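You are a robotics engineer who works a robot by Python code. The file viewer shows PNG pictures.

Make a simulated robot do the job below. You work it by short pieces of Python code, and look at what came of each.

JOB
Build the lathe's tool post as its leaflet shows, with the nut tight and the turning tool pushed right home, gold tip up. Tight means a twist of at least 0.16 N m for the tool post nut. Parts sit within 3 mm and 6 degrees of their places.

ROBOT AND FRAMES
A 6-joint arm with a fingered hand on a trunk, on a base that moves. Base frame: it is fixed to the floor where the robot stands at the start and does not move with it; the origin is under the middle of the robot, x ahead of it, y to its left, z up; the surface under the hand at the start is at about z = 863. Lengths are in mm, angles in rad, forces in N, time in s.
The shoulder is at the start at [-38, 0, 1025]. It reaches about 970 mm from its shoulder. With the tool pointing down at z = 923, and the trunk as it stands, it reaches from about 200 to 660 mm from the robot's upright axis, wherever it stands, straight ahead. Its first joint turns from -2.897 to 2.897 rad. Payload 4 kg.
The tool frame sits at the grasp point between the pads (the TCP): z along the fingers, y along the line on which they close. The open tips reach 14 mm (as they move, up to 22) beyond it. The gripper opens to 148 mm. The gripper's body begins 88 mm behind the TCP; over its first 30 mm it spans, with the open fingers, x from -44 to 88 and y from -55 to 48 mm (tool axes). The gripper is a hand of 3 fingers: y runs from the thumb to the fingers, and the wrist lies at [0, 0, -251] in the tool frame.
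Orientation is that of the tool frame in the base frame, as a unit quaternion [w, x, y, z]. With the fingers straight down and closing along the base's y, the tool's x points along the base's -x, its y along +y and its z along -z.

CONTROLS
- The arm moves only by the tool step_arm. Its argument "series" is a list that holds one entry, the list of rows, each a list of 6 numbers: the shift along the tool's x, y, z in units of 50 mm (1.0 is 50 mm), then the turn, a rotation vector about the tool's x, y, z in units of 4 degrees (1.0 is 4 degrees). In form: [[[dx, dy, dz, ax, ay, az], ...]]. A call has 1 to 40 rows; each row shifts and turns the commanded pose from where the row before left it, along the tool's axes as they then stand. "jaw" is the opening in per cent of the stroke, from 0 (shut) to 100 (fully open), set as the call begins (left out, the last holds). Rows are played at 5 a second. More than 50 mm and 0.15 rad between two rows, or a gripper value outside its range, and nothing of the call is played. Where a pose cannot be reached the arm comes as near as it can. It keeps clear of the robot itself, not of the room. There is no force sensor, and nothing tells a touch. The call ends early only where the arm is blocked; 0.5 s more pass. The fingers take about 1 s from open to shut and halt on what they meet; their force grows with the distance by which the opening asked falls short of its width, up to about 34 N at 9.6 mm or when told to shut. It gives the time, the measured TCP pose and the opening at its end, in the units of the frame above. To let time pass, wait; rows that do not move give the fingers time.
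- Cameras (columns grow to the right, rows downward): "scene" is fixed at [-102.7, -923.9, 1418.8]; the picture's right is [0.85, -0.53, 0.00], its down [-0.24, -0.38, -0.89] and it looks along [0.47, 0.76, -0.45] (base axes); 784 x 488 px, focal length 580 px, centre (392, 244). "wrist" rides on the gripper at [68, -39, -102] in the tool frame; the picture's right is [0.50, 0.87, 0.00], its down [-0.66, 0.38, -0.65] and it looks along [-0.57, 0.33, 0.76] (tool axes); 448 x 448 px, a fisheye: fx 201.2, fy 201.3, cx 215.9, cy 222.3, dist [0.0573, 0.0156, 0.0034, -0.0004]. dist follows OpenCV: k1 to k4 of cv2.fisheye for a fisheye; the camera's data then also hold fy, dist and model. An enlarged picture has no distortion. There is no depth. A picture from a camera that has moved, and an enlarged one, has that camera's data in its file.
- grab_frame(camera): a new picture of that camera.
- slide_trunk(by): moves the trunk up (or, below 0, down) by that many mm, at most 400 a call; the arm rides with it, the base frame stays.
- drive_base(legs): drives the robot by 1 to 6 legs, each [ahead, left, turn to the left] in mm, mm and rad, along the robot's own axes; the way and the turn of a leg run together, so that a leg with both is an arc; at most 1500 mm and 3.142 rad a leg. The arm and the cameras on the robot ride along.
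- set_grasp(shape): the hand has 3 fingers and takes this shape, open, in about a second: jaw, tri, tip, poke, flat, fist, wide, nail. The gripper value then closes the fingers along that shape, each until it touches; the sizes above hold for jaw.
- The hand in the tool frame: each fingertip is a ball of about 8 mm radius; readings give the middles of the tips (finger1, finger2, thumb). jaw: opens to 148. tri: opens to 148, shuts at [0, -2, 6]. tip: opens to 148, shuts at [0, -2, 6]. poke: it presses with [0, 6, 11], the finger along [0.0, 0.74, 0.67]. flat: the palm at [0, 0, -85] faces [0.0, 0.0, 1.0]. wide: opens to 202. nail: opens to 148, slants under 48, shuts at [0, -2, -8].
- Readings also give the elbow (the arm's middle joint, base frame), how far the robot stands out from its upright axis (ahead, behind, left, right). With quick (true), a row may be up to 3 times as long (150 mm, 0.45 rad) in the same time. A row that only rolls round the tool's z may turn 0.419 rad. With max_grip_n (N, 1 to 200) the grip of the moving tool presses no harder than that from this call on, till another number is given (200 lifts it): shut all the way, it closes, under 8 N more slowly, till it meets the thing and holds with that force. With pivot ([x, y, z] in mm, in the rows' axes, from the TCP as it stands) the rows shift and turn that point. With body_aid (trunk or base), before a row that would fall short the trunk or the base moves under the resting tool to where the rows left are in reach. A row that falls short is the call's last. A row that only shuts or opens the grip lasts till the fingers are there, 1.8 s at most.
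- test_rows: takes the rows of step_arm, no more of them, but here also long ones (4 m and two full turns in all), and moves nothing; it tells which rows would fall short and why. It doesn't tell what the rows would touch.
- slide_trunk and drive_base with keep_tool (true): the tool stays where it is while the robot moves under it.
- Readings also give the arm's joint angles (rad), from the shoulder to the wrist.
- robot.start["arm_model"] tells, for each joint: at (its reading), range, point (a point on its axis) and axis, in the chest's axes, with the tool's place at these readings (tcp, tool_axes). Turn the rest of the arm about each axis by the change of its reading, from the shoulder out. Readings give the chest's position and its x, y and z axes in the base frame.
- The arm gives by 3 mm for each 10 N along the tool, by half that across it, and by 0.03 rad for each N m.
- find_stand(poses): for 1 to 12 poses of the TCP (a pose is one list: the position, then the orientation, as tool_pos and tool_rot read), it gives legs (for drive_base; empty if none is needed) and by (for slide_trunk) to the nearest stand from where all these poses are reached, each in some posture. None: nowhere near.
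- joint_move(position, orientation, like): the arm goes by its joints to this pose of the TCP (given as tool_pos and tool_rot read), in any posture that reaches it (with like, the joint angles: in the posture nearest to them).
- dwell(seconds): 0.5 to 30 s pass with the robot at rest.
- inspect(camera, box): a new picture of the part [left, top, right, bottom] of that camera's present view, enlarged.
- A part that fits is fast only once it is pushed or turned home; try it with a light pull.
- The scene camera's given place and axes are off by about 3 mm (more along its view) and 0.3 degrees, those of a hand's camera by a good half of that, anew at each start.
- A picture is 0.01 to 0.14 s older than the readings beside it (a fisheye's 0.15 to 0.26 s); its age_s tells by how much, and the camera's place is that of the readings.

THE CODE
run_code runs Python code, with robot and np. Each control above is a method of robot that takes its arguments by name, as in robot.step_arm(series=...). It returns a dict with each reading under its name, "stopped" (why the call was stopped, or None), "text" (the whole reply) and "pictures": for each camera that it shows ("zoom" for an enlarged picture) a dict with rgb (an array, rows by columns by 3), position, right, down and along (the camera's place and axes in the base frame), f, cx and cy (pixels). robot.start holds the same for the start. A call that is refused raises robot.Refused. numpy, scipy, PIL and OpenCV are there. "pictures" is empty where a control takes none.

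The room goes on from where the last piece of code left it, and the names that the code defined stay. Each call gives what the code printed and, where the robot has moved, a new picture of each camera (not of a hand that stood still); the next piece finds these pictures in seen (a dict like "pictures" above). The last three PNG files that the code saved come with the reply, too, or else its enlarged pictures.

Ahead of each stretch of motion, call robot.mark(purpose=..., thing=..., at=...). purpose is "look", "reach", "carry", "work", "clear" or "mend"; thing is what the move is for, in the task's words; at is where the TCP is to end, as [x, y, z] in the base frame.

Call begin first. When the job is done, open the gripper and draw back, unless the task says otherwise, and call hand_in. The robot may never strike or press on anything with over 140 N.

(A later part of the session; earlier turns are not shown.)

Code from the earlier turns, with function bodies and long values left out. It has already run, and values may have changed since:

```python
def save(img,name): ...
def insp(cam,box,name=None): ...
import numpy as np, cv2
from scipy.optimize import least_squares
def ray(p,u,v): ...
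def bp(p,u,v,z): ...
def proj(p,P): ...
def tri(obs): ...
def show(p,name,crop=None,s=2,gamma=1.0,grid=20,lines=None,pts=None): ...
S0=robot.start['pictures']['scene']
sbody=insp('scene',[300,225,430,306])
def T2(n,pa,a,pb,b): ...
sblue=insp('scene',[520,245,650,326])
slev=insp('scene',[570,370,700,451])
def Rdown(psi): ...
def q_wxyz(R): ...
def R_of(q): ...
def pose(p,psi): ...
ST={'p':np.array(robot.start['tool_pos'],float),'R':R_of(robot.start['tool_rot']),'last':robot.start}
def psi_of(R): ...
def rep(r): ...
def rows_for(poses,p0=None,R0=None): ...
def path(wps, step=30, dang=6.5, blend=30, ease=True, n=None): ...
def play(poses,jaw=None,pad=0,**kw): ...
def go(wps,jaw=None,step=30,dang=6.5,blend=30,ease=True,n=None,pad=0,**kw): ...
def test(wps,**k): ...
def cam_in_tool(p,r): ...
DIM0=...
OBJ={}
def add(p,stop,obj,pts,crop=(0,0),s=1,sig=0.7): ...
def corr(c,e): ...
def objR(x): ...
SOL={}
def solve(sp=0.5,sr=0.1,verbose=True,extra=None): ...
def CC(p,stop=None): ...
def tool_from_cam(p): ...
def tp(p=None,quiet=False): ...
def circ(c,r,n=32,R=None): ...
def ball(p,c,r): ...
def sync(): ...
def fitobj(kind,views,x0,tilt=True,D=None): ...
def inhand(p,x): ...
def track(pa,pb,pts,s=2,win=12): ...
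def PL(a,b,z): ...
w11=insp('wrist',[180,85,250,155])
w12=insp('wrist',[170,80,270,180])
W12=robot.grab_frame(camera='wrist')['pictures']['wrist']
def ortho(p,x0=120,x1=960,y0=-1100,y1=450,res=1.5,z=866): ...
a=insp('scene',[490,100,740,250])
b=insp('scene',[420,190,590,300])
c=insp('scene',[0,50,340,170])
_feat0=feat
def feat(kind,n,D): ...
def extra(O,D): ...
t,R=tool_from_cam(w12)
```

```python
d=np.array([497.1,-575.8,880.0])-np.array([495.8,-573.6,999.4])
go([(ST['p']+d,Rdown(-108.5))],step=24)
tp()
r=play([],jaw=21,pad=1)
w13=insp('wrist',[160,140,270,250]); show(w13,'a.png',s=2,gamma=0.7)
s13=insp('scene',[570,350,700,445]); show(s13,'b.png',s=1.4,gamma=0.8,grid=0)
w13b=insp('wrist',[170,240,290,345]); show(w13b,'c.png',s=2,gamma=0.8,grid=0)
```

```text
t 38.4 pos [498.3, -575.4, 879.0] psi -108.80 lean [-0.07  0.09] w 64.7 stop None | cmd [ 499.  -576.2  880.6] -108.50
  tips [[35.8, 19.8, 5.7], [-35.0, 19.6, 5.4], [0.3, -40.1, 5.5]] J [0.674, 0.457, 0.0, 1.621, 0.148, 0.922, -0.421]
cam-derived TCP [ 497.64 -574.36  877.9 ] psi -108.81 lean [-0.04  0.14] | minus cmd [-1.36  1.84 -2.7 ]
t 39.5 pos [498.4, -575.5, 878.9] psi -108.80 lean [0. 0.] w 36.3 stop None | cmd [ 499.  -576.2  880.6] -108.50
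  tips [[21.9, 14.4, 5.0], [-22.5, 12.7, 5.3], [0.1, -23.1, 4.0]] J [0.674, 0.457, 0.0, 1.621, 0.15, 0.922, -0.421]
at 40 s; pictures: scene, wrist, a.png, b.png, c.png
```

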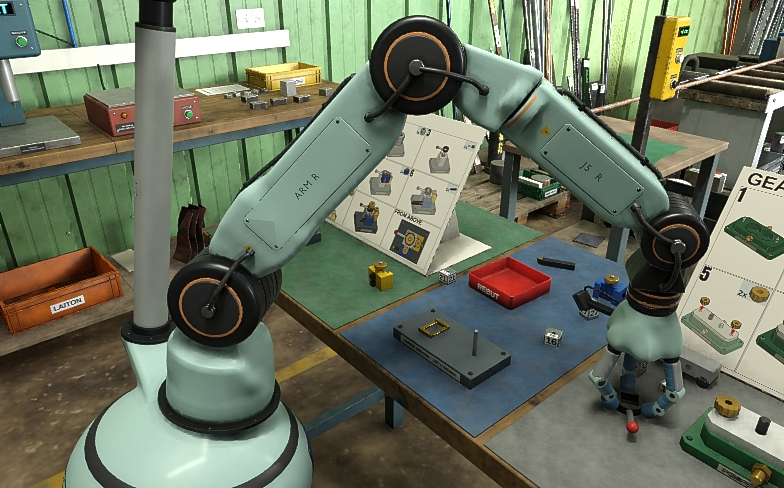

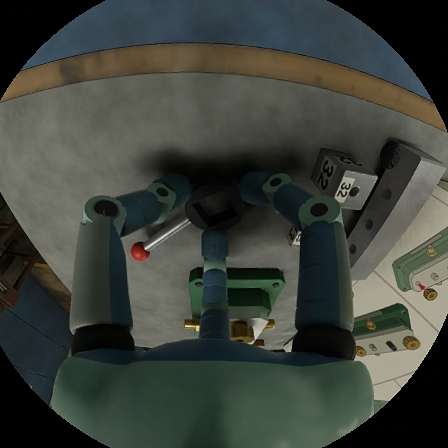

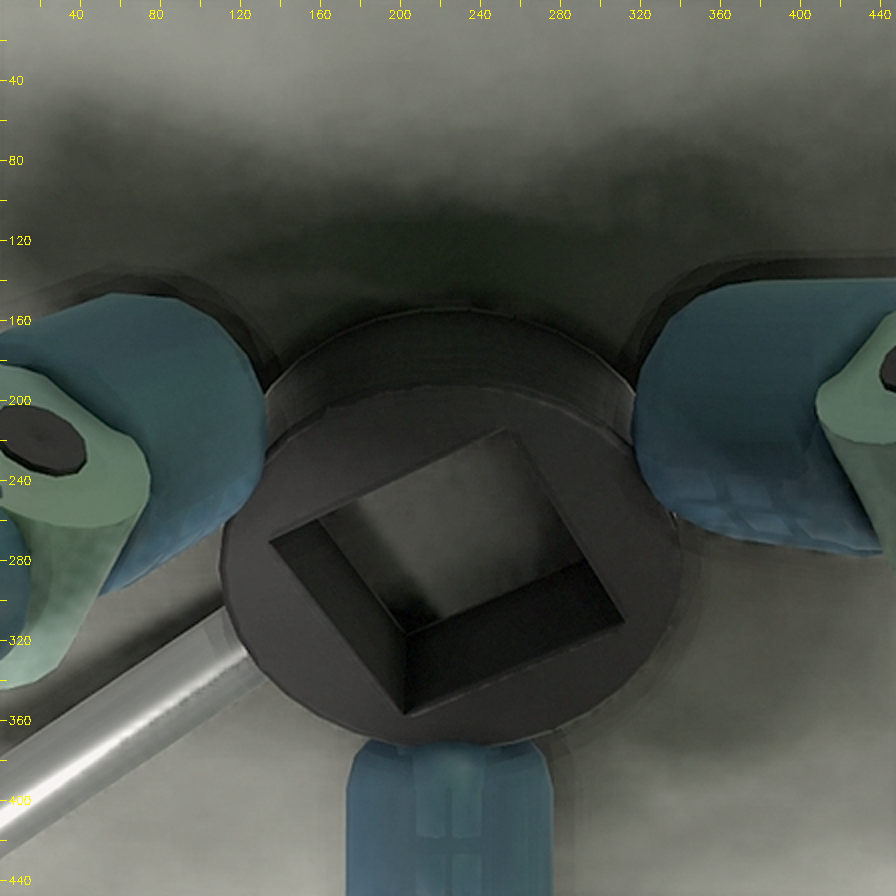

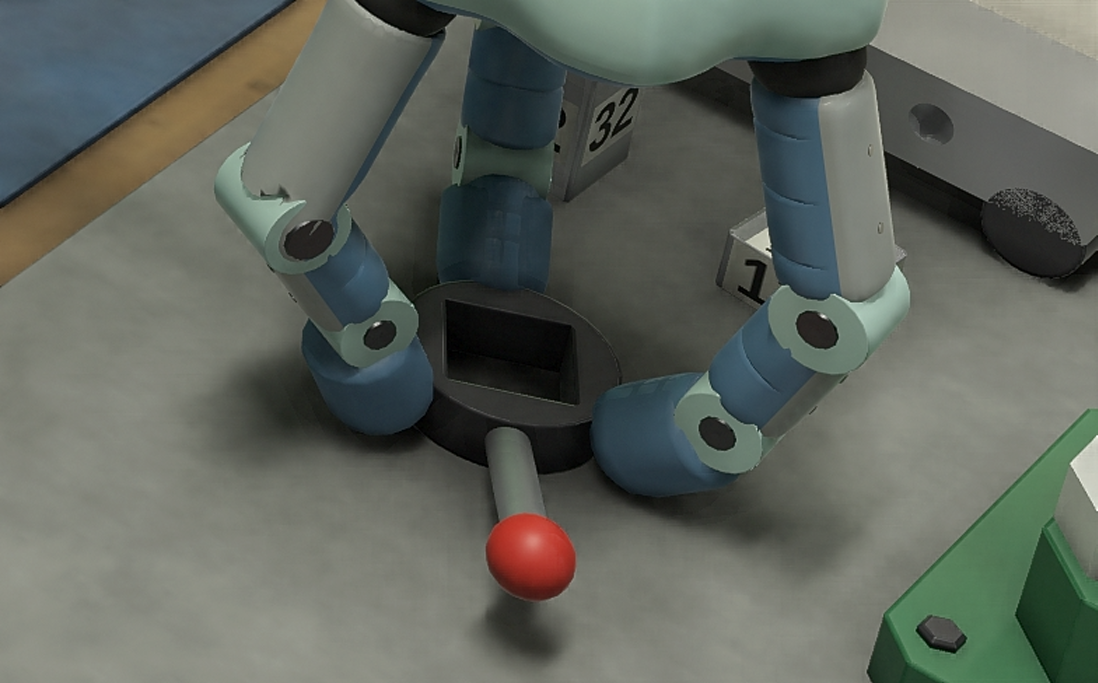

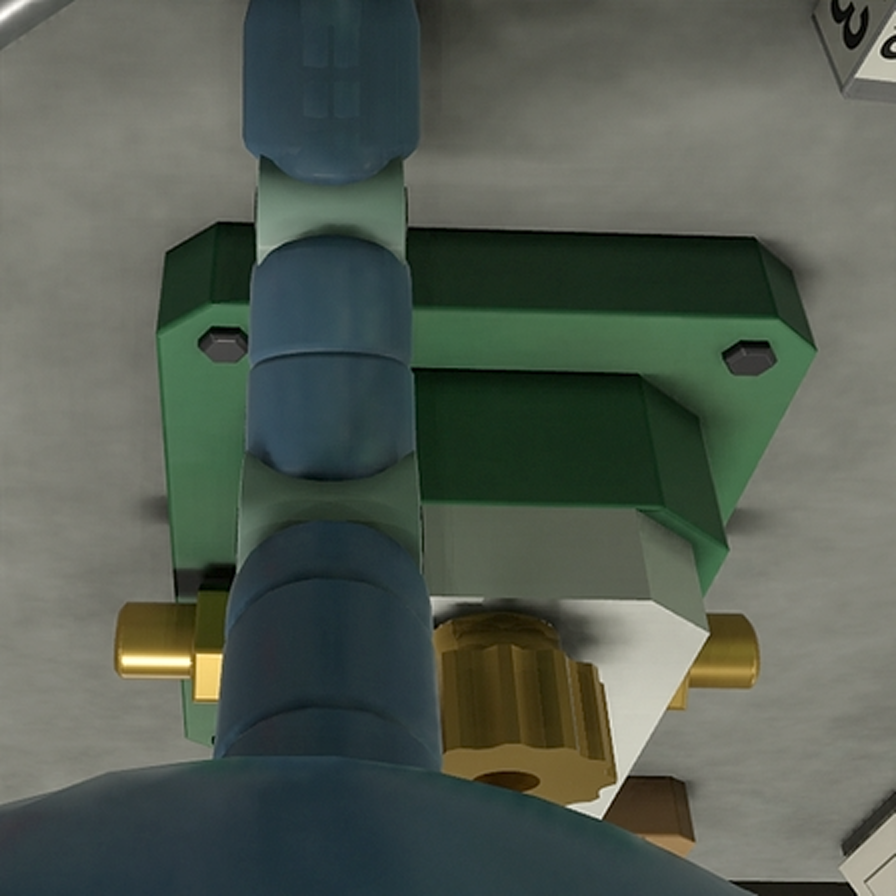

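```python
robot.mark(purpose='carry',thing='lever onto the square of the body',at=[313.6,166.5,951])
r=go([(ST['p']+[0,0,45],ST['R']),((492,-560,1050),Rdown(-78))],step=26,blend=30)
t,R=tp()
W14=robot.grab_frame(camera='wrist')['pictures']['wrist']
save(ortho(W14,x0=280,x1=900,y0=-1100,y1=-400,res=0.8),'a.png')
q=proj(W14,[[560,-900,870]])[0]; print(q)
a=insp('wrist',[int(q[0]-45),int(q[1]-45),int(q[0]+45),int(q[1]+45)]); show(a,'b.png',s=2,grid=0,gamma=0.8)
w14=insp('wrist',[160,140,270,250]); show(w14,'c.png',s=2,gamma=0.7)
```

```text
t 41.7 pos [490.9, -559.0, 1049.0] psi -78.07 lean [0.14 0.18] w 36.4 stop None | cmd [ 492. -560. 1050.] -78.00
  tips [[21.6, 12.8, 4.0], [-22.5, 12.7, 5.3], [0.1, -23.1, 4.0]] J [0.7, 0.258, 0.0, 1.429, 0.127, 1.314, -0.927]
cam-derived TCP [ 490.47 -558.76 1050.82] psi -77.90 lean [0.06 0.23] | minus cmd [-1.53  1.24  0.82]
[142.06 264.79]
at 42 s; pictures: scene, wrist, a.png, b.png, c.png
```

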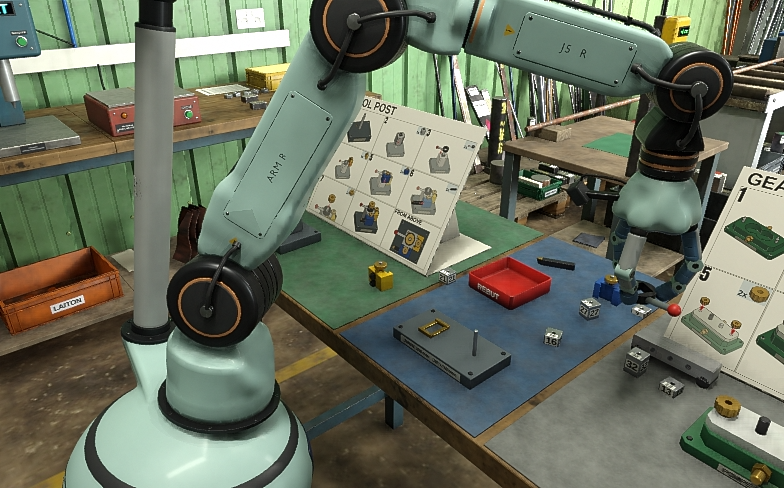

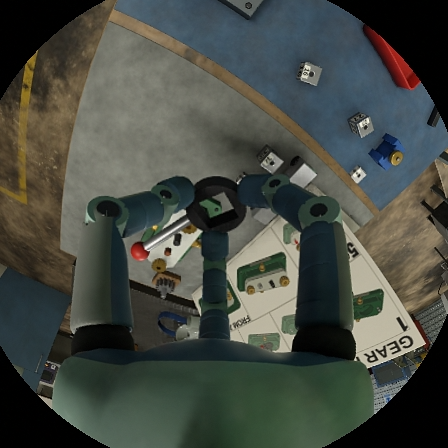

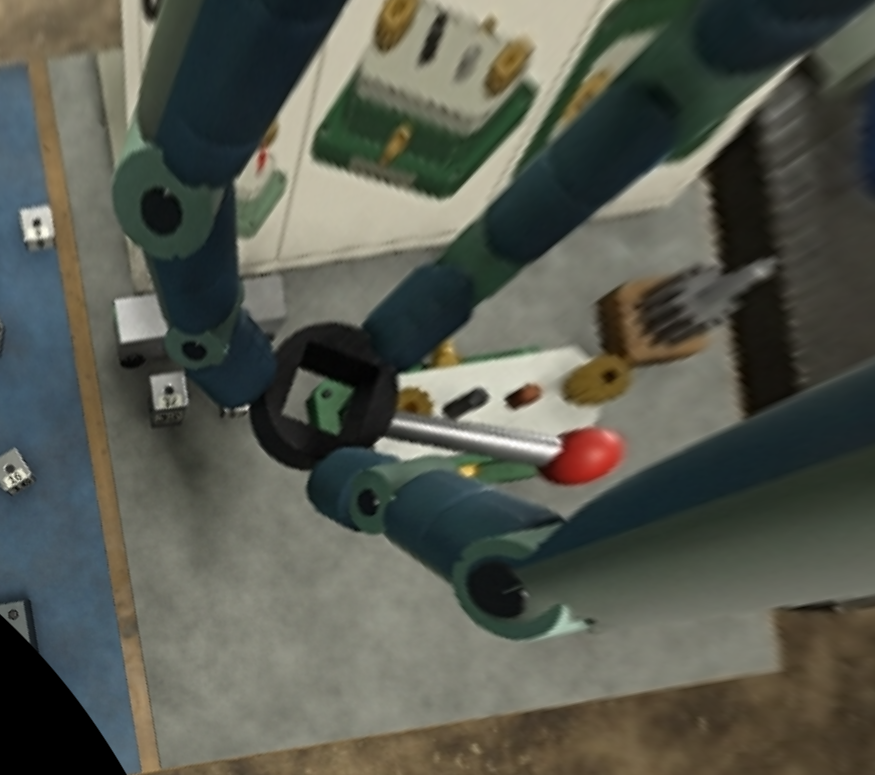

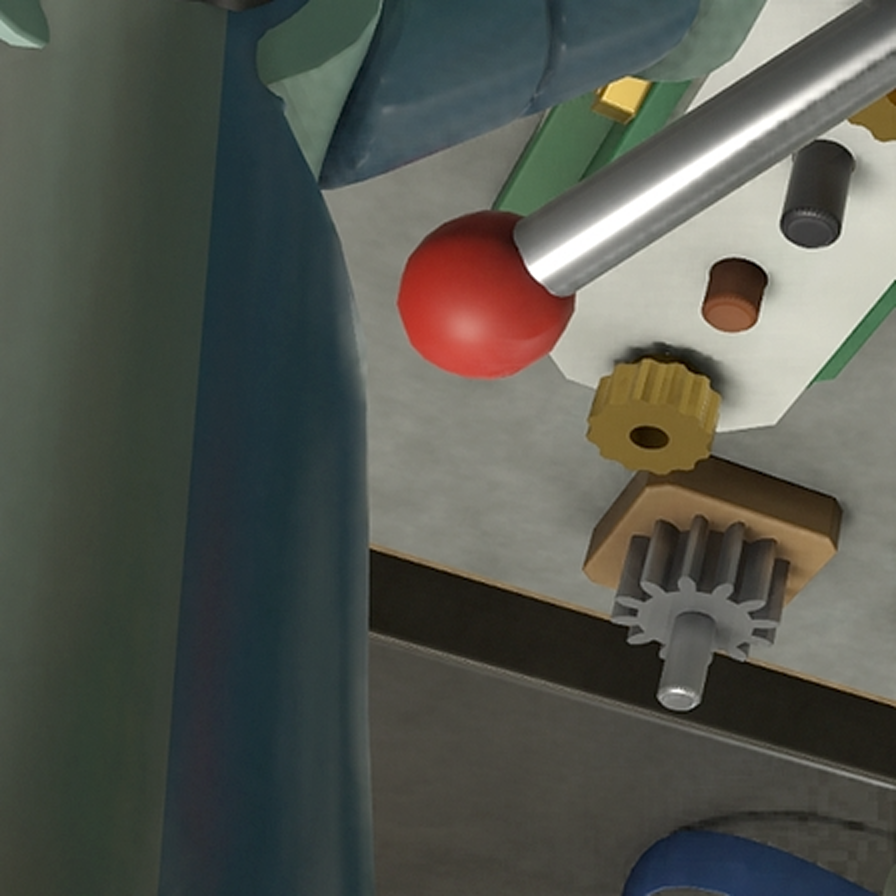

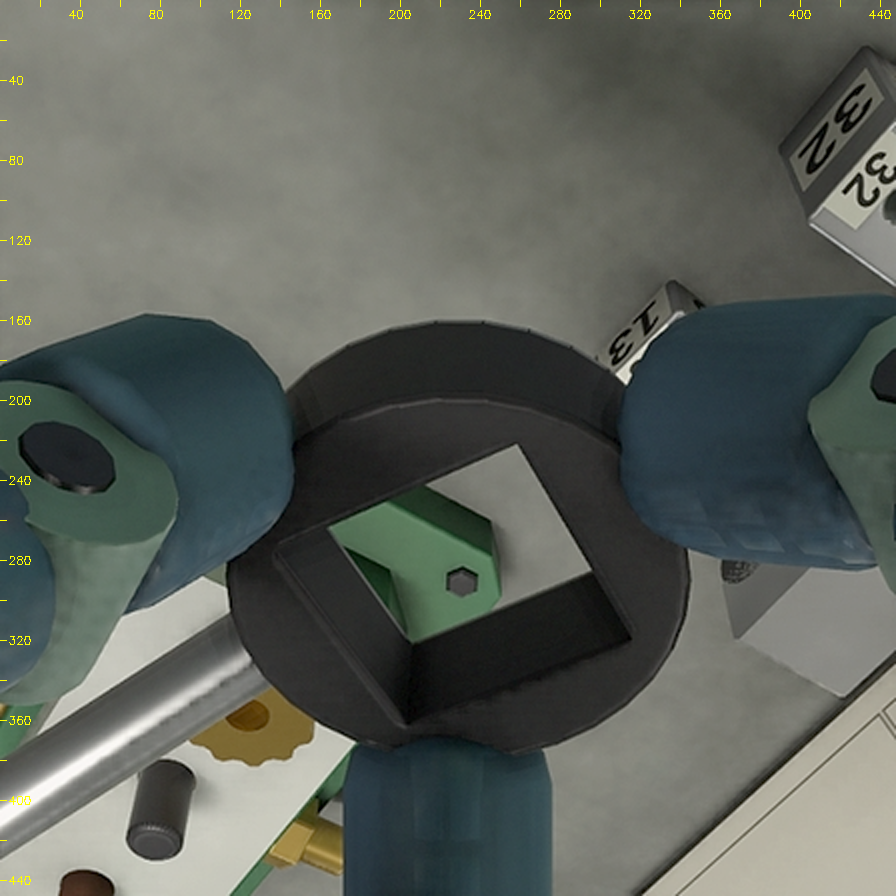

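```python
pts14={'q--':(517,443),'q-+':(632,637),'q++':(405,724),'q+-':(275,562)}
t,R=tool_from_cam(w14)
x=fitobj('lever',[(CC(w14),pts14,(0,0),2)],list(t+[0,0,-15])+[252],tilt=False); pr,Rr=inhand(w14,x)
by=OBJ['body'][1]; psi=by[3]+90-(x[3]-psi_of(R)); psi=(psi+180)%360-180; print(psi)
Tg=np.array([by[0],by[1],0])-Rdown(psi).apply([pr[0],pr[1],0]); Tg[2]=985; print(Tg)
wp=[((440,-300,1045),Rdown(-5)),((365,-20,1025),Rdown(75)),((Tg[0]+2,Tg[1]-12,1000),Rdown(psi-5)),(Tg,Rdown(psi))]
test(wp,step=34,dang=7.5,blend=60); print(len(path(wp,step=34,dang=7.5,blend=60)))
```

```text
fit [ 493.54 -560.54 1035.49  249.99] rms 1.83
in tool: origin [-2.44  2.6  15.33] up [0.0037, 0.0019, -1.0] yaw-psi 327.89
130.852200228044
[317.19 166.38 985.  ]
every row is in reach
fingertips at the last pose, as now bent (base frame): [[322.0, 143.0, 979.0], [294.0, 175.0, 979.0], [336.0, 182.0, 979.0]]
30
at 42 s; pictures: scene, wrist
```

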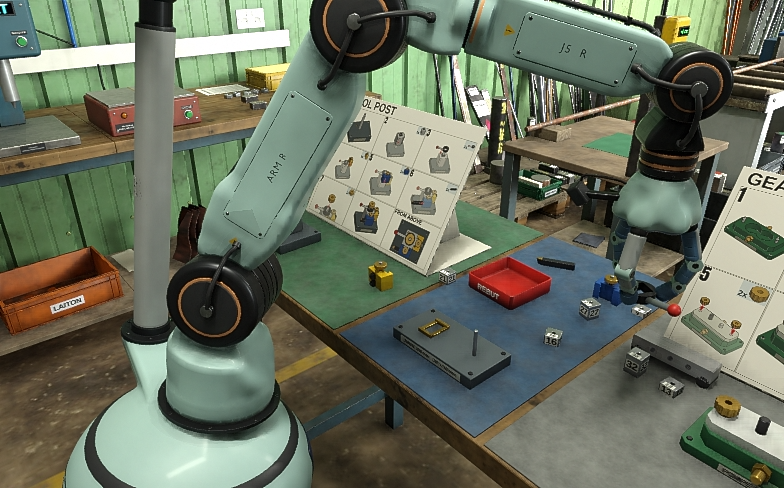

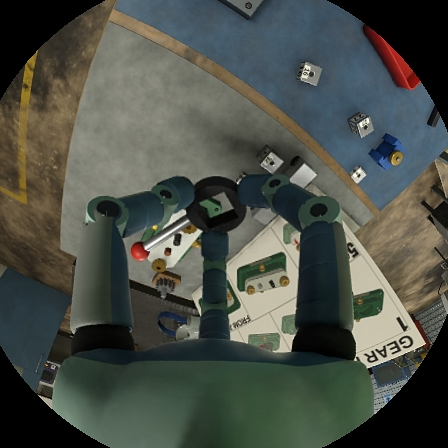

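```python
def toobj(c,uv,x,z):
    o,d=ray(c,*uv); Ri=objR(x).inv(); o=Ri.apply(o-np.array(x[:3])); d=Ri.apply(d); return o+d*(z-o[2])/d[2]
xl=OBJ['lev0'][1]; c=CC(w12,'W12')
for uv in [(285,640),(536,650),(412,773),(410,520),(345,539),(524,588)]: q=toobj(c,np.array(uv)/2,xl,11.27); print(q,np.hypot(*q[:2]))
q=toobj(c,np.array((410,495))/2,xl,0); print('bottom',q,np.hypot(*q[:2]))
for uv in [(391,719),(323,620),(498,657)]: print('hole bottom',toobj(c,np.array(uv)/2,xl,0))
show(w14,'a.png',crop=[100,140,360,400],s=4,gamma=0.5); show(w13,'b.png',crop=[100,140,360,400],s=4,gamma=0.5)
```

```text
[ 15.88 -11.77  11.27] 19.765186920970972
[-17.     9.47  11.27] 19.459243237244127
[ 9.92 16.97 11.27] 19.656683184809342
[ -9.74 -16.92  11.27] 19.521502285857895
[ -0.08 -19.56  11.27] 19.55971306839022
[-19.73   0.23  11.27] 19.726751757509398
bottom [-10.02 -17.34   0.  ] 20.02809755180506
hole bottom [10.64 11.25  0.  ]
hole bottom [11.64 -8.38  0.  ]
hole bottom [-9.9  11.28  0.  ]
at 42 s; pictures: a.png, b.png
```

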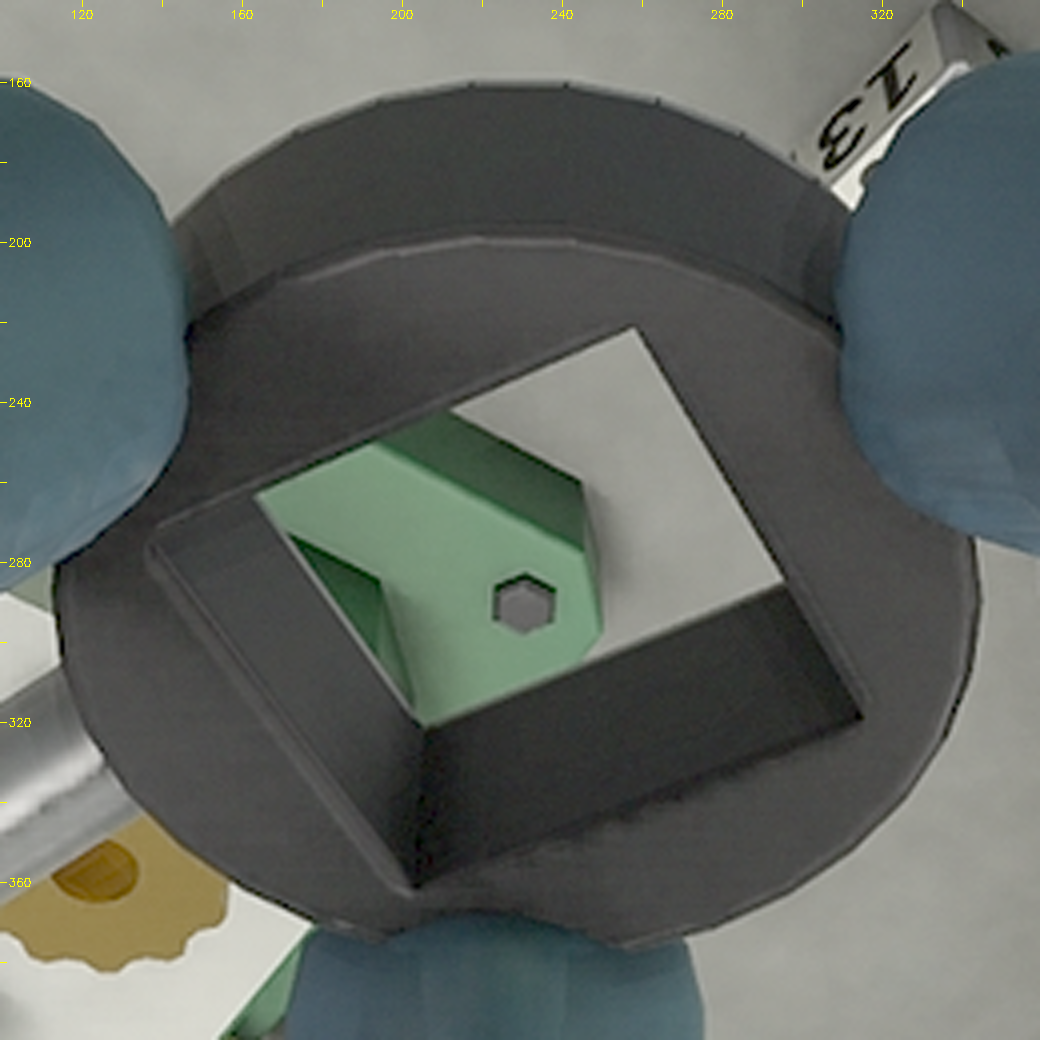

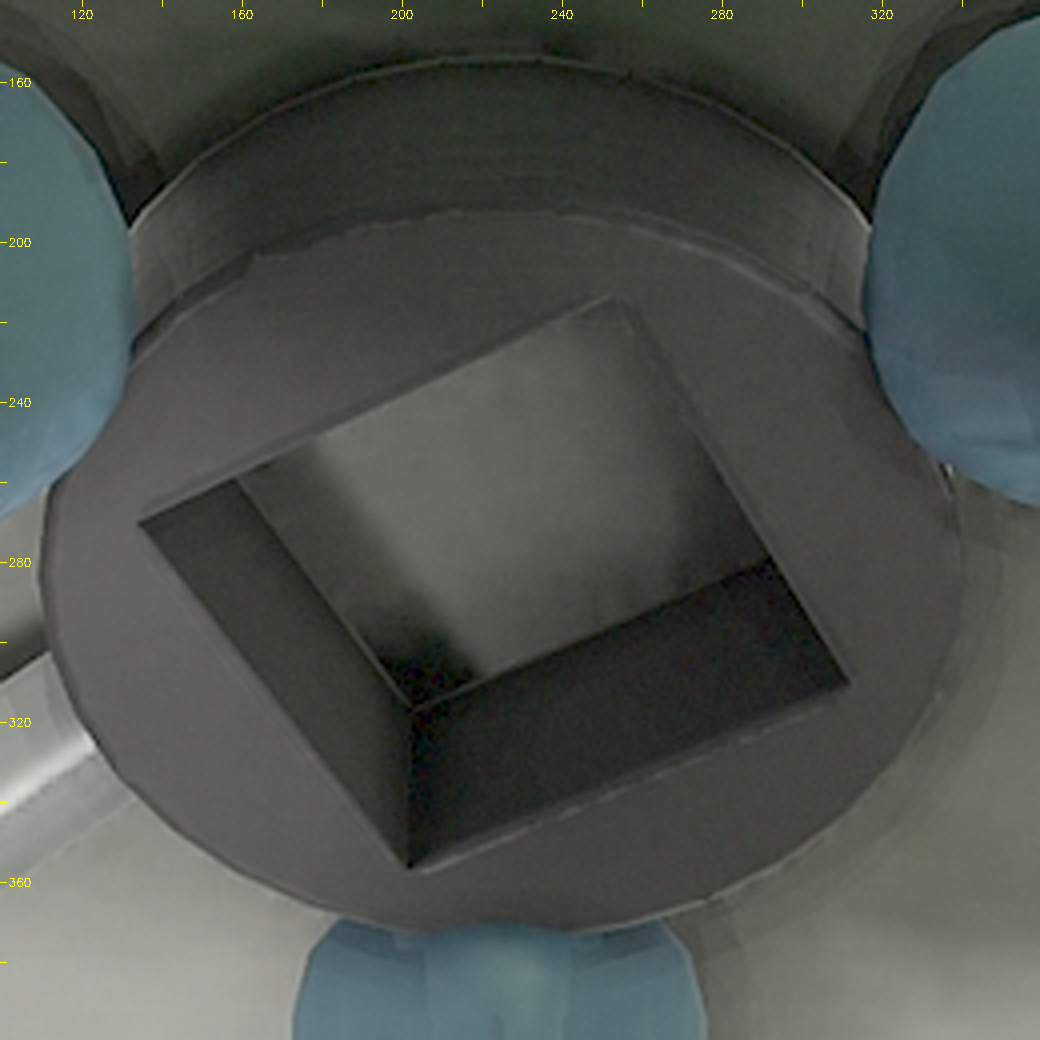

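```python
def fit2(kind,views,x0,circles=(),tilt=True,D=None,prior=None):
    D=D or SOL['D']
    def res(x):
        out=[]
        for c,pts,crop,s in views:
            X=objR(x).apply([(feat(kind,n,D) if isinstance(n,str) else n) for n in pts])+x[:3]
            out.append((proj(c,X)-(np.array(list(pts.values()))/s+np.array(crop))).ravel())
        for c,uvs,crop,s,cen,rad in circles:
            C=proj(c,objR(x).apply(circ(cen,rad,n=720))+x[:3])
            for uv in uvs:
                q=np.array(uv)/s+np.array(crop); i=np.argmin(np.linalg.norm(C[:-1]-q,axis=1)); tg=C[i+1]-C[i]; tg/=np.linalg.norm(tg)
                out.append([tg[0]*(q-C[i])[1]-tg[1]*(q-C[i])[0]])
        if prior: out.append(prior(x))
        return np.concatenate(out)
    s=least_squares(res,list(x0)+([0,0] if tilt else []),loss='soft_l1'); print('fit',s.x,'rms %.2f'%np.sqrt(np.mean(res(s.x)**2)),'max %.1f'%np.abs(res(s.x)).max()); return s.x
def levfit(w,wball,ballpx,x0,top,bot,pts,crop,s,tilt=True,stop=None,more=()):
    c=CC(w,stop); views=[(c,pts,crop,s)]+list(more)
    if wball is not None: views.append((CC(wball,stop),{'ball':ballpx},(0,0),2))
    return fit2('lever',views,x0,[(c,top,crop,s,(0,0,11.1),19.7),(c,bot,crop,s,(0,0,0.1),19.7)],tilt=tilt)
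top=[(54,605),(104,762),(200,858),(315,922),(630,950),(790,892),(900,808),(980,595),(400,247),(520,234),(700,258)]
bot=[(175,216),(295,131),(520,80),(745,134),(830,185)]
pp={'q--':(636,326),'q-+':(866,716),'q++':(412,892),'q+-':(148,540),(11.3,11.3,0):(426,726)}
for tl in (False,True):
    x=levfit(w14,a,(486,295),list(t+[0,0,-15])+[252],top,bot,pp,(100,140),4,tilt=tl); pr,Rr=inhand(w14,x)
```

```text
fit [ 492.06 -558.71 1038.39  249.61] rms 1.50 max 3.0
in tool: origin [-0.33  1.54 12.44] up [0.0037, 0.0019, -1.0] yaw-psi 327.51
fit [ 491.37 -557.86 1039.59  249.87    1.6     1.12] rms 1.10 max 3.3
in tool: origin [ 0.65  1.05 11.24] up [-0.0277, 0.0151, -0.9995] yaw-psi 327.77
at 42 s; pictures: none, as the robot has not moved
```

```python
psi=131.0
Tg=np.array([by[0],by[1],0])-Rdown(psi).apply([0.2,1.3,0]); Tg[2]=980
wp=[((440,-300,1045),Rdown(-5)),((365,-20,1025),Rdown(75)),((Tg[0]+2,Tg[1]-12,998),Rdown(psi-5)),(Tg,Rdown(psi))]
r=go(wp,step=34,dang=7.5,blend=60)
t,R=tp()
w15=insp('wrist',[160,140,270,250]); show(w15,'a.png',s=2,gamma=0.6)
w15b=insp('wrist',[110,60,320,270]); show(w15b,'b.png',s=2,gamma=0.7)
s15=insp('scene',[225,150,355,250]); show(s15,'c.png',crop=[220,60,560,488],s=2,gamma=0.7)
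```

```text
t 48.2 pos [315.2, 167.0, 981.3] psi 130.82 lean [-0.15 -0.06] w 35.0 stop None | cmd [314.48 167.53 980.  ] 131.00
  tips [[21.4, 12.9, 4.4], [-21.7, 14.2, 4.6], [0.1, -23.1, 4.0]] J [-1.103, 0.274, 0.0, 1.695, -0.185, 1.096, -2.667]
cam-derived TCP [314.76 169.38 981.64] psi 130.93 lean [-0.19 -0.02] | minus cmd [0.28 1.85 1.64]
at 48 s; pictures: scene, wrist, a.png, b.png, c.png
```

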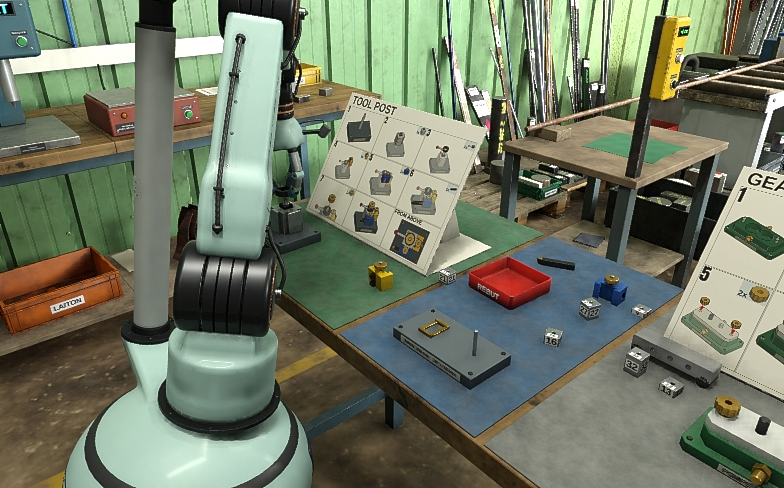

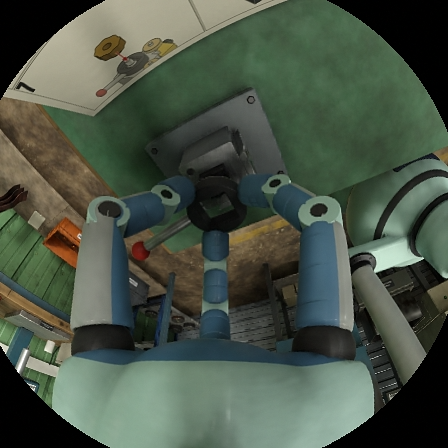

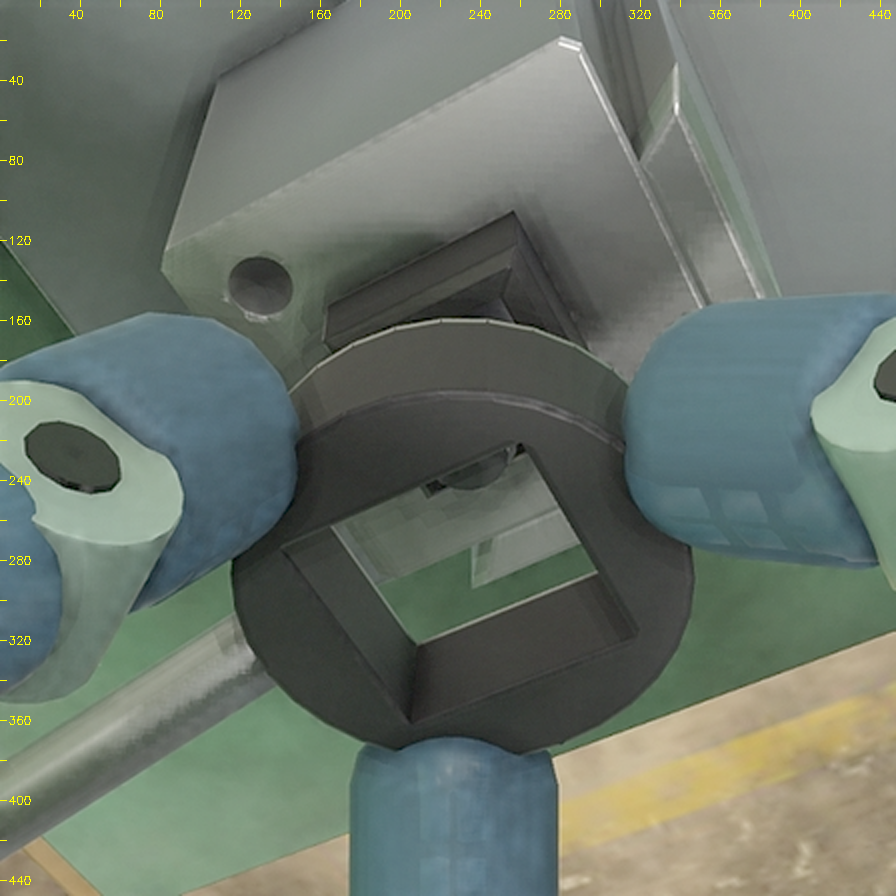

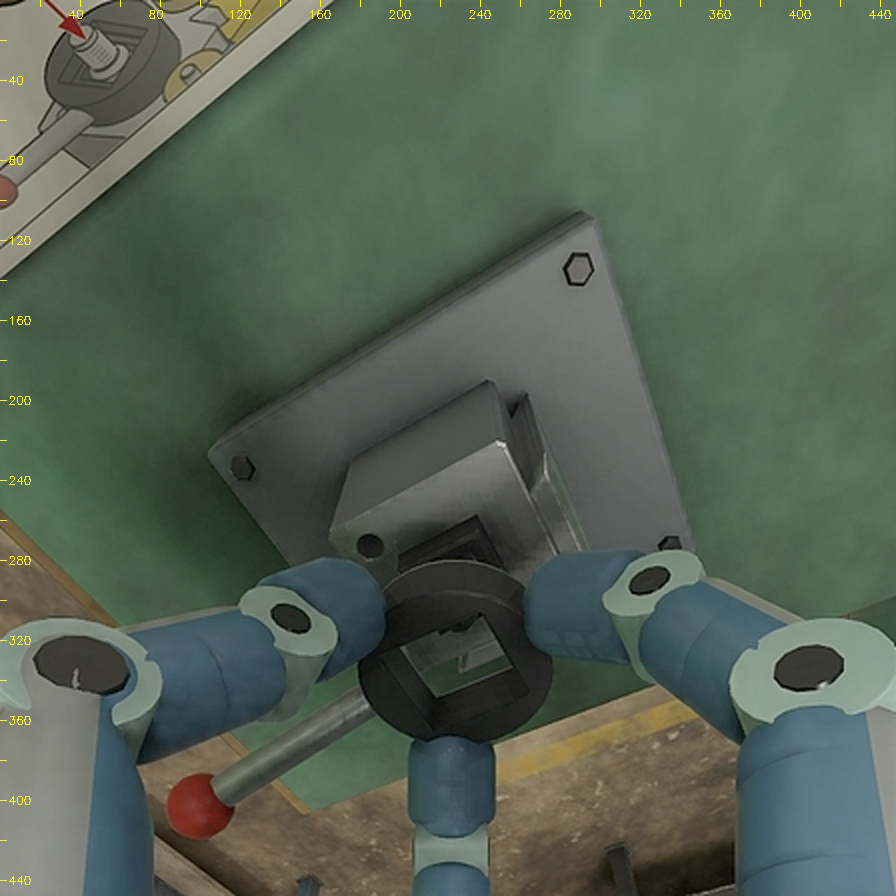

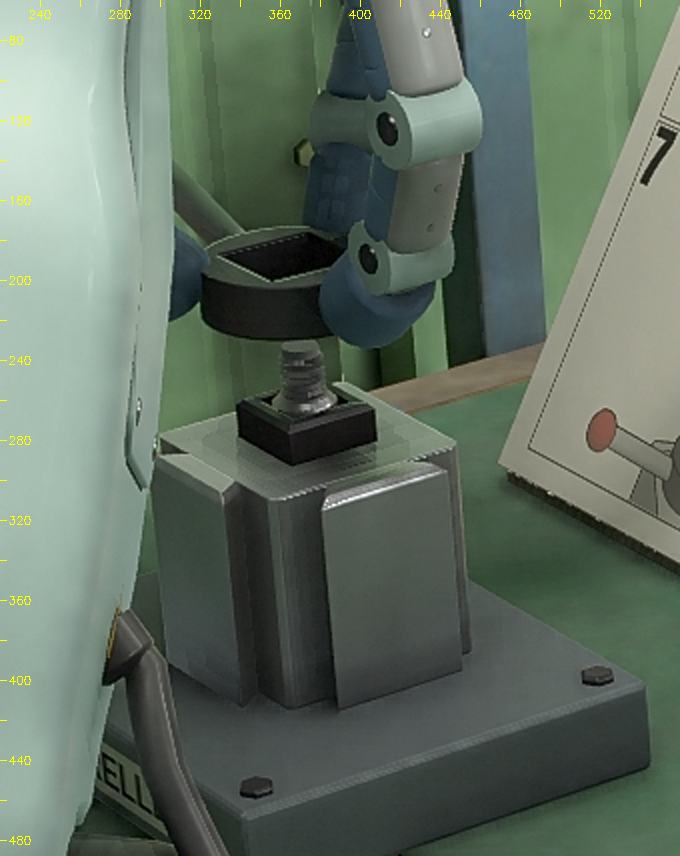

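```python
add(w15b,'W15','plate',{'b+-':(578,269),'b++':(243,467),'b--':(670,545)},s=2)
add(w15,'W15','body',{'pin':(261,286),'bb+-':(514,211),'bb++':(328,304),'dbt+':(677,62)},s=2,sig=1)
solve(sp=0.8,sr=0.12,extra=extra,verbose=2)
c=CC(w15,'W15'); cs=CC(s15,'S')
x=fit2('lever',[(c,{'q--':(523,443),'q-+':(637,635),'q++':(410,724),'q+-':(281,549),(11.3,11.3,0):(417,644)},(0,0),2),(CC(w15b,'W15'),{'ball':(200,806)},(0,0),2),(cs,{'q-+':(272,281),'q++':(219,256),'q+-':(308,231)},(220,60),2)],
  [313.6,166.5,969,98.7],
  [(c,[(231,580),(254,657),(310,715),(365,742),(560,745),(640,700),(694,590),(420,393),(470,390),(540,402)],(0,0),2,(0,0,11.1),19.7),(c,[(295,385),(350,345),(465,319),(575,347),(615,375)],(0,0),2,(0,0,0.1),19.7),
   (cs,[(204,320),(240,335),(280,340),(320,336)],(220,60),2,(0,0,0.1),19.7),(cs,[(203,250),(250,229),(290,226)],(220,60),2,(0,0,11.1),19.7)])
def wire(kind,x):
    D=SOL['D']; L=[]
    sq=lambda h,z:np.array([(h,h,z),(-h,h,z),(-h,-h,z),(h,-h,z),(h,h,z)],float)
    if kind=='lever': L=[circ((0,0,0),19.7),circ((0,0,11.2),19.7),sq(11.4,0),sq(11.4,11.2)]
    if kind=='body':
        L=[sq(23.75,D['bh']),sq(D['sw'],D['bh']),sq(D['sw'],D['sz']),circ((D['pn'],D['pn'],D['bh']),3.5)]
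        f=np.array([(-D['dd'],-D['dw'],0),(-D['dd'],D['dw'],0),(-D['dd'],D['dw'],D['dz']),(-D['dd'],-D['dw'],D['dz']),(-D['dd'],-D['dw'],0)]); L+=[f,f[:,[1,0,2]]]
    if kind in('yellow','blue'):
        for z in 'tb': L.append(np.array([feat(kind,n[0]+z+n[1],D) for n in ['o-','o+','i+','l+','s+','s-','l-','i-','o-']]))
    return [objR(x).apply(l)+x[:3] for l in L]
L=[(l,(255,0,255)) for l in wire('lever',x)]+[(l,(0,255,255)) for l in wire('body',OBJ['body'][1])]
show(c,'a.png',s=2,gamma=0.6,lines=L); show(cs,'b.png',crop=[280,140,480,340],s=4,gamma=0.7,lines=L)
```

```text
cost 78.8 n 198
scene [-0.59 -0.07 -2.39  0.07  0.05 -0.01] mount [ 1.26 -0.8  -1.06 -0.07 -0.02  0.15]
  W11 [ 0.91  0.28  0.37 -0.    0.04 -0.04]
  W12 [ 0.05  0.01 -0.17  0.   -0.01  0.01]
  W15 [ 0.1  -0.08 -0.09 -0.07 -0.04  0.09]
{'bh': 50.01, 'bw': 23.75, 'dd': 30.91, 'dw': 15.87, 'dz': 47.78, 'sw': 10.92, 'sz': 57.6, 'pn': 15.96, 'pa': 43.0, 'pb': 53.89, 'so': 6.51, 'st': 70.73, 'ph': 22.3, 'yl': 23.46, 'yo': 12.77, 'yi': 12.9, 'yh': 29.53, 'ys': 47.43, 'ysl': 11.72, 'ysd': 16.67, 'ysb': 5.86, 'uo': 17.69, 'ui': 13.0, 'lq': 11.56, 'lh': 11.25, 'lbx': 64.33, 'lbz': 19.91}
plate [313.3  167.04 888.35   8.2 ]
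body0 [330.18 -17.92 864.98 -14.38]
yel0 [ 379.8  -113.32  865.01   -0.33]
body1 [333.32 -40.42 865.01 -23.56]
body8 [314.44 166.39 970.     7.28   0.06  -0.35]
body [313.29 166.9  887.29   8.84]
lev0 [ 497.4  -575.28  864.98  221.5 ]
blue0 [ 701.22 -374.77  864.98  191.77]
outliers [('S', 'body0', 'bs-+', array([ 0.2, -1.7])), ('S', 'body0', 'pin', array([-1.9,  0.9])), ('W00', 'body0', 'bs--', array([-1.3,  2. ])), ('W00', 'body0', 'bs-+', array([-0.6,  1.3])), ('S', 'body8', 'dbb+', array([1.2, 0.9])), ('S', 'body', 'dat-', array([0.7, 1.8])), ('S', 'body', 'bs+-', array([-0.5, -1.6]))]
fit [312.91 168.03 968.51  98.67   0.01   0.37] rms 1.48 max 4.2
at 48 s; pictures: a.png, b.png
```

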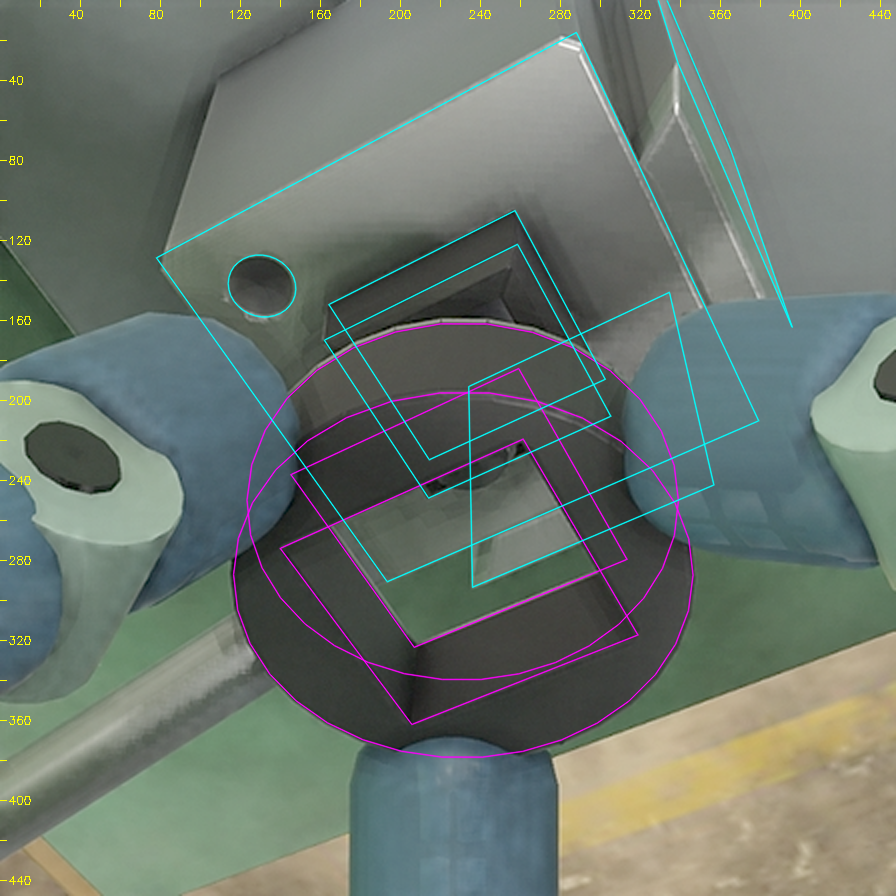

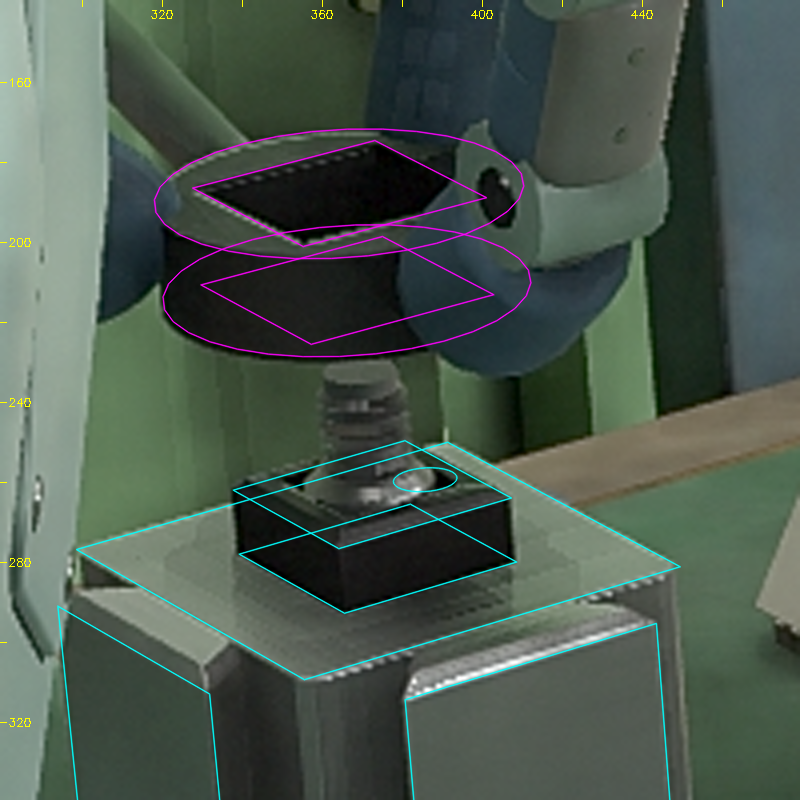

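```python
p0=ST['p']+[0.4,-1.1,0]; Rn=Rdown(131.15)
r=play([(p0+[0,0,z],Rn) for z in (-4,-11,-17,-21,-24,-27,-29.5)])
tp()
w16=insp('wrist',[160,140,270,250]); show(w16,'a.png',s=2,gamma=0.6)
s16=insp('scene',[225,150,355,250]); show(s16,'b.png',crop=[280,180,480,380],s=4,gamma=0.7,lines=None)
```

```text
t 49.9 pos [315.6, 167.1, 949.9] psi 130.82 lean [-0.26 -0.01] w 35.4 stop None | cmd [314.88 166.43 950.5 ] 131.15
  tips [[20.6, 13.2, 5.4], [-21.7, 14.2, 4.6], [-0.1, -21.7, 4.4]] J [-1.087, 0.304, 0.0, 1.742, -0.19, 1.018, -2.667]
cam-derived TCP [315.35 168.05 950.16] psi 130.84 lean [-0.33  0.07] | minus cmd [ 0.47  1.62 -0.34]
at 50 s; pictures: scene, wrist, a.png, b.png
```

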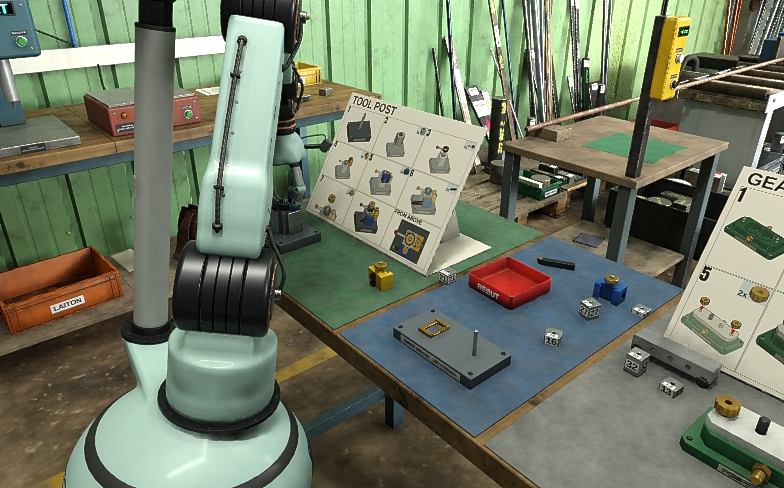

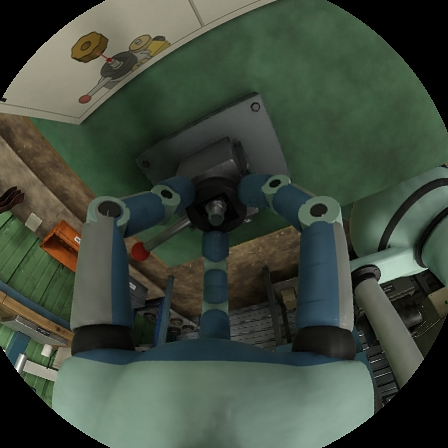

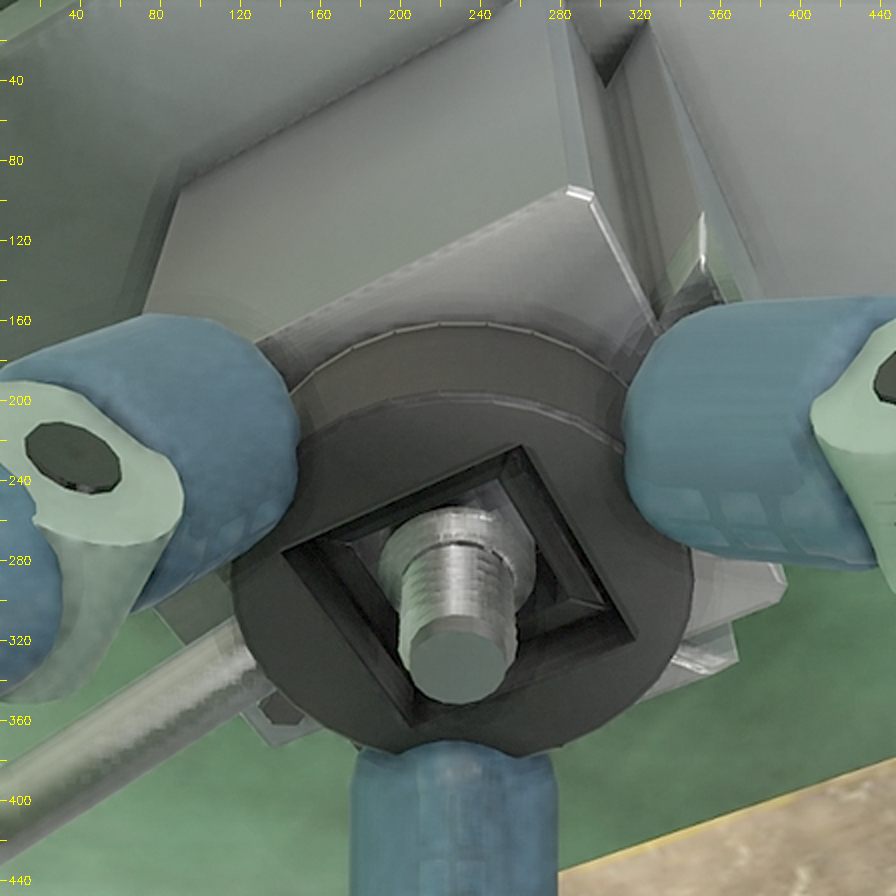

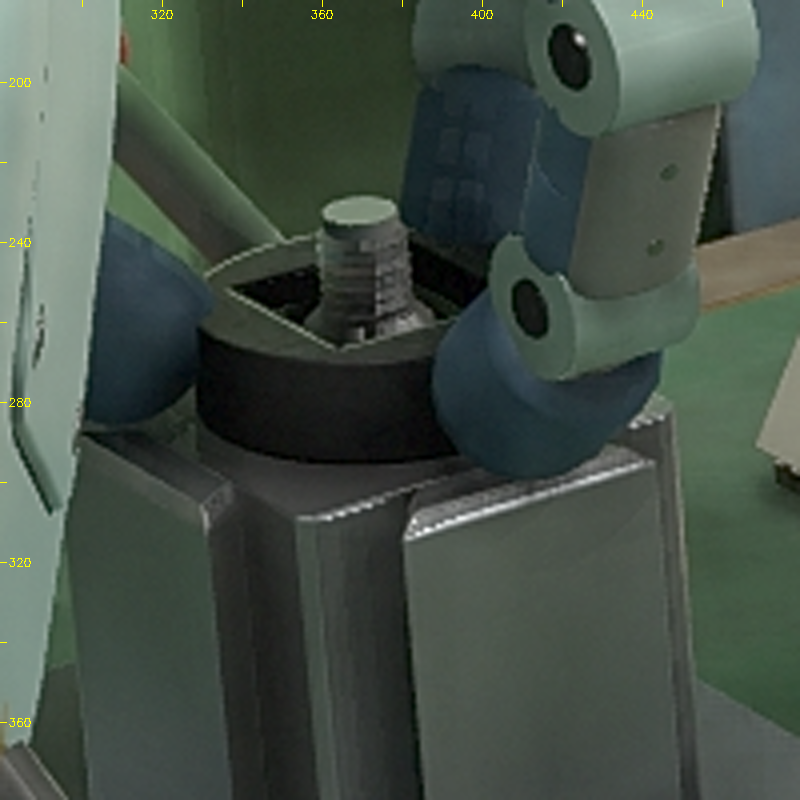

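```python
c=CC(sbody,'S'); xy=OBJ['yel0'][1]
def on_cyl(c,uv,cen,rad,near=True):
    o,d=ray(c,*uv); f=o[:2]-np.array(cen[:2]); A=d[:2]@d[:2]; B=2*f@d[:2]; C=f@f-rad**2
    s=(-B+(-1 if near else 1)*np.sqrt(B*B-4*A*C))/(2*A); return o+s*d
print('disc r',[np.hypot(*toobj(CC(w11,'W11'),np.array(uv)/2,xy,43)[:2]) for uv in [(313,540),(560,545),(440,678),(440,402)]])
for uv in [(385,254),(385,319)]: print(on_cyl(c,(390+uv[0]/4,190+uv[1]/4),xy,11.7)[2]-xy[2])
print(on_cyl(c,(390+380/4,190+106/4),xy,11.7,False)[2]-xy[2])
robot.mark(purpose='clear',thing='lever',at=[315,160,1000])
ps=path([((315,166,990),ST['R']),((318,140,1005),Rdown(122))],step=24,blend=20)
r=play([(ST['p'].copy(),ST['R'])]*2+ps,jaw=33)
w17=insp('wrist',[170,90,320,240]); show(w17,'a.png',s=2,gamma=0.6)
s17=insp('scene',[225,150,355,250]); show(s17,'b.png',crop=[280,180,480,380],s=4,gamma=0.7,lines=None)
```

```text
disc r [np.float64(11.880660802571697), np.float64(11.409039334420683), np.float64(12.235234772995964), np.float64(11.486281771247127)]
43.421186643983674
37.77376031433937
43.687950741895406
t 52.5 pos [318.8, 141.0, 1005.7] psi 121.85 lean [-0.26  0.01] w 51.0 stop None | cmd [ 318.  140. 1005.] 122.00
  tips [[28.0, 16.9, 5.4], [-27.5, 16.3, 5.2], [0.9, -31.9, 6.2]] J [-1.073, 0.192, 0.0, 1.735, -0.176, 1.131, -2.55]
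at 53 s; pictures: scene, wrist, a.png, b.png
```

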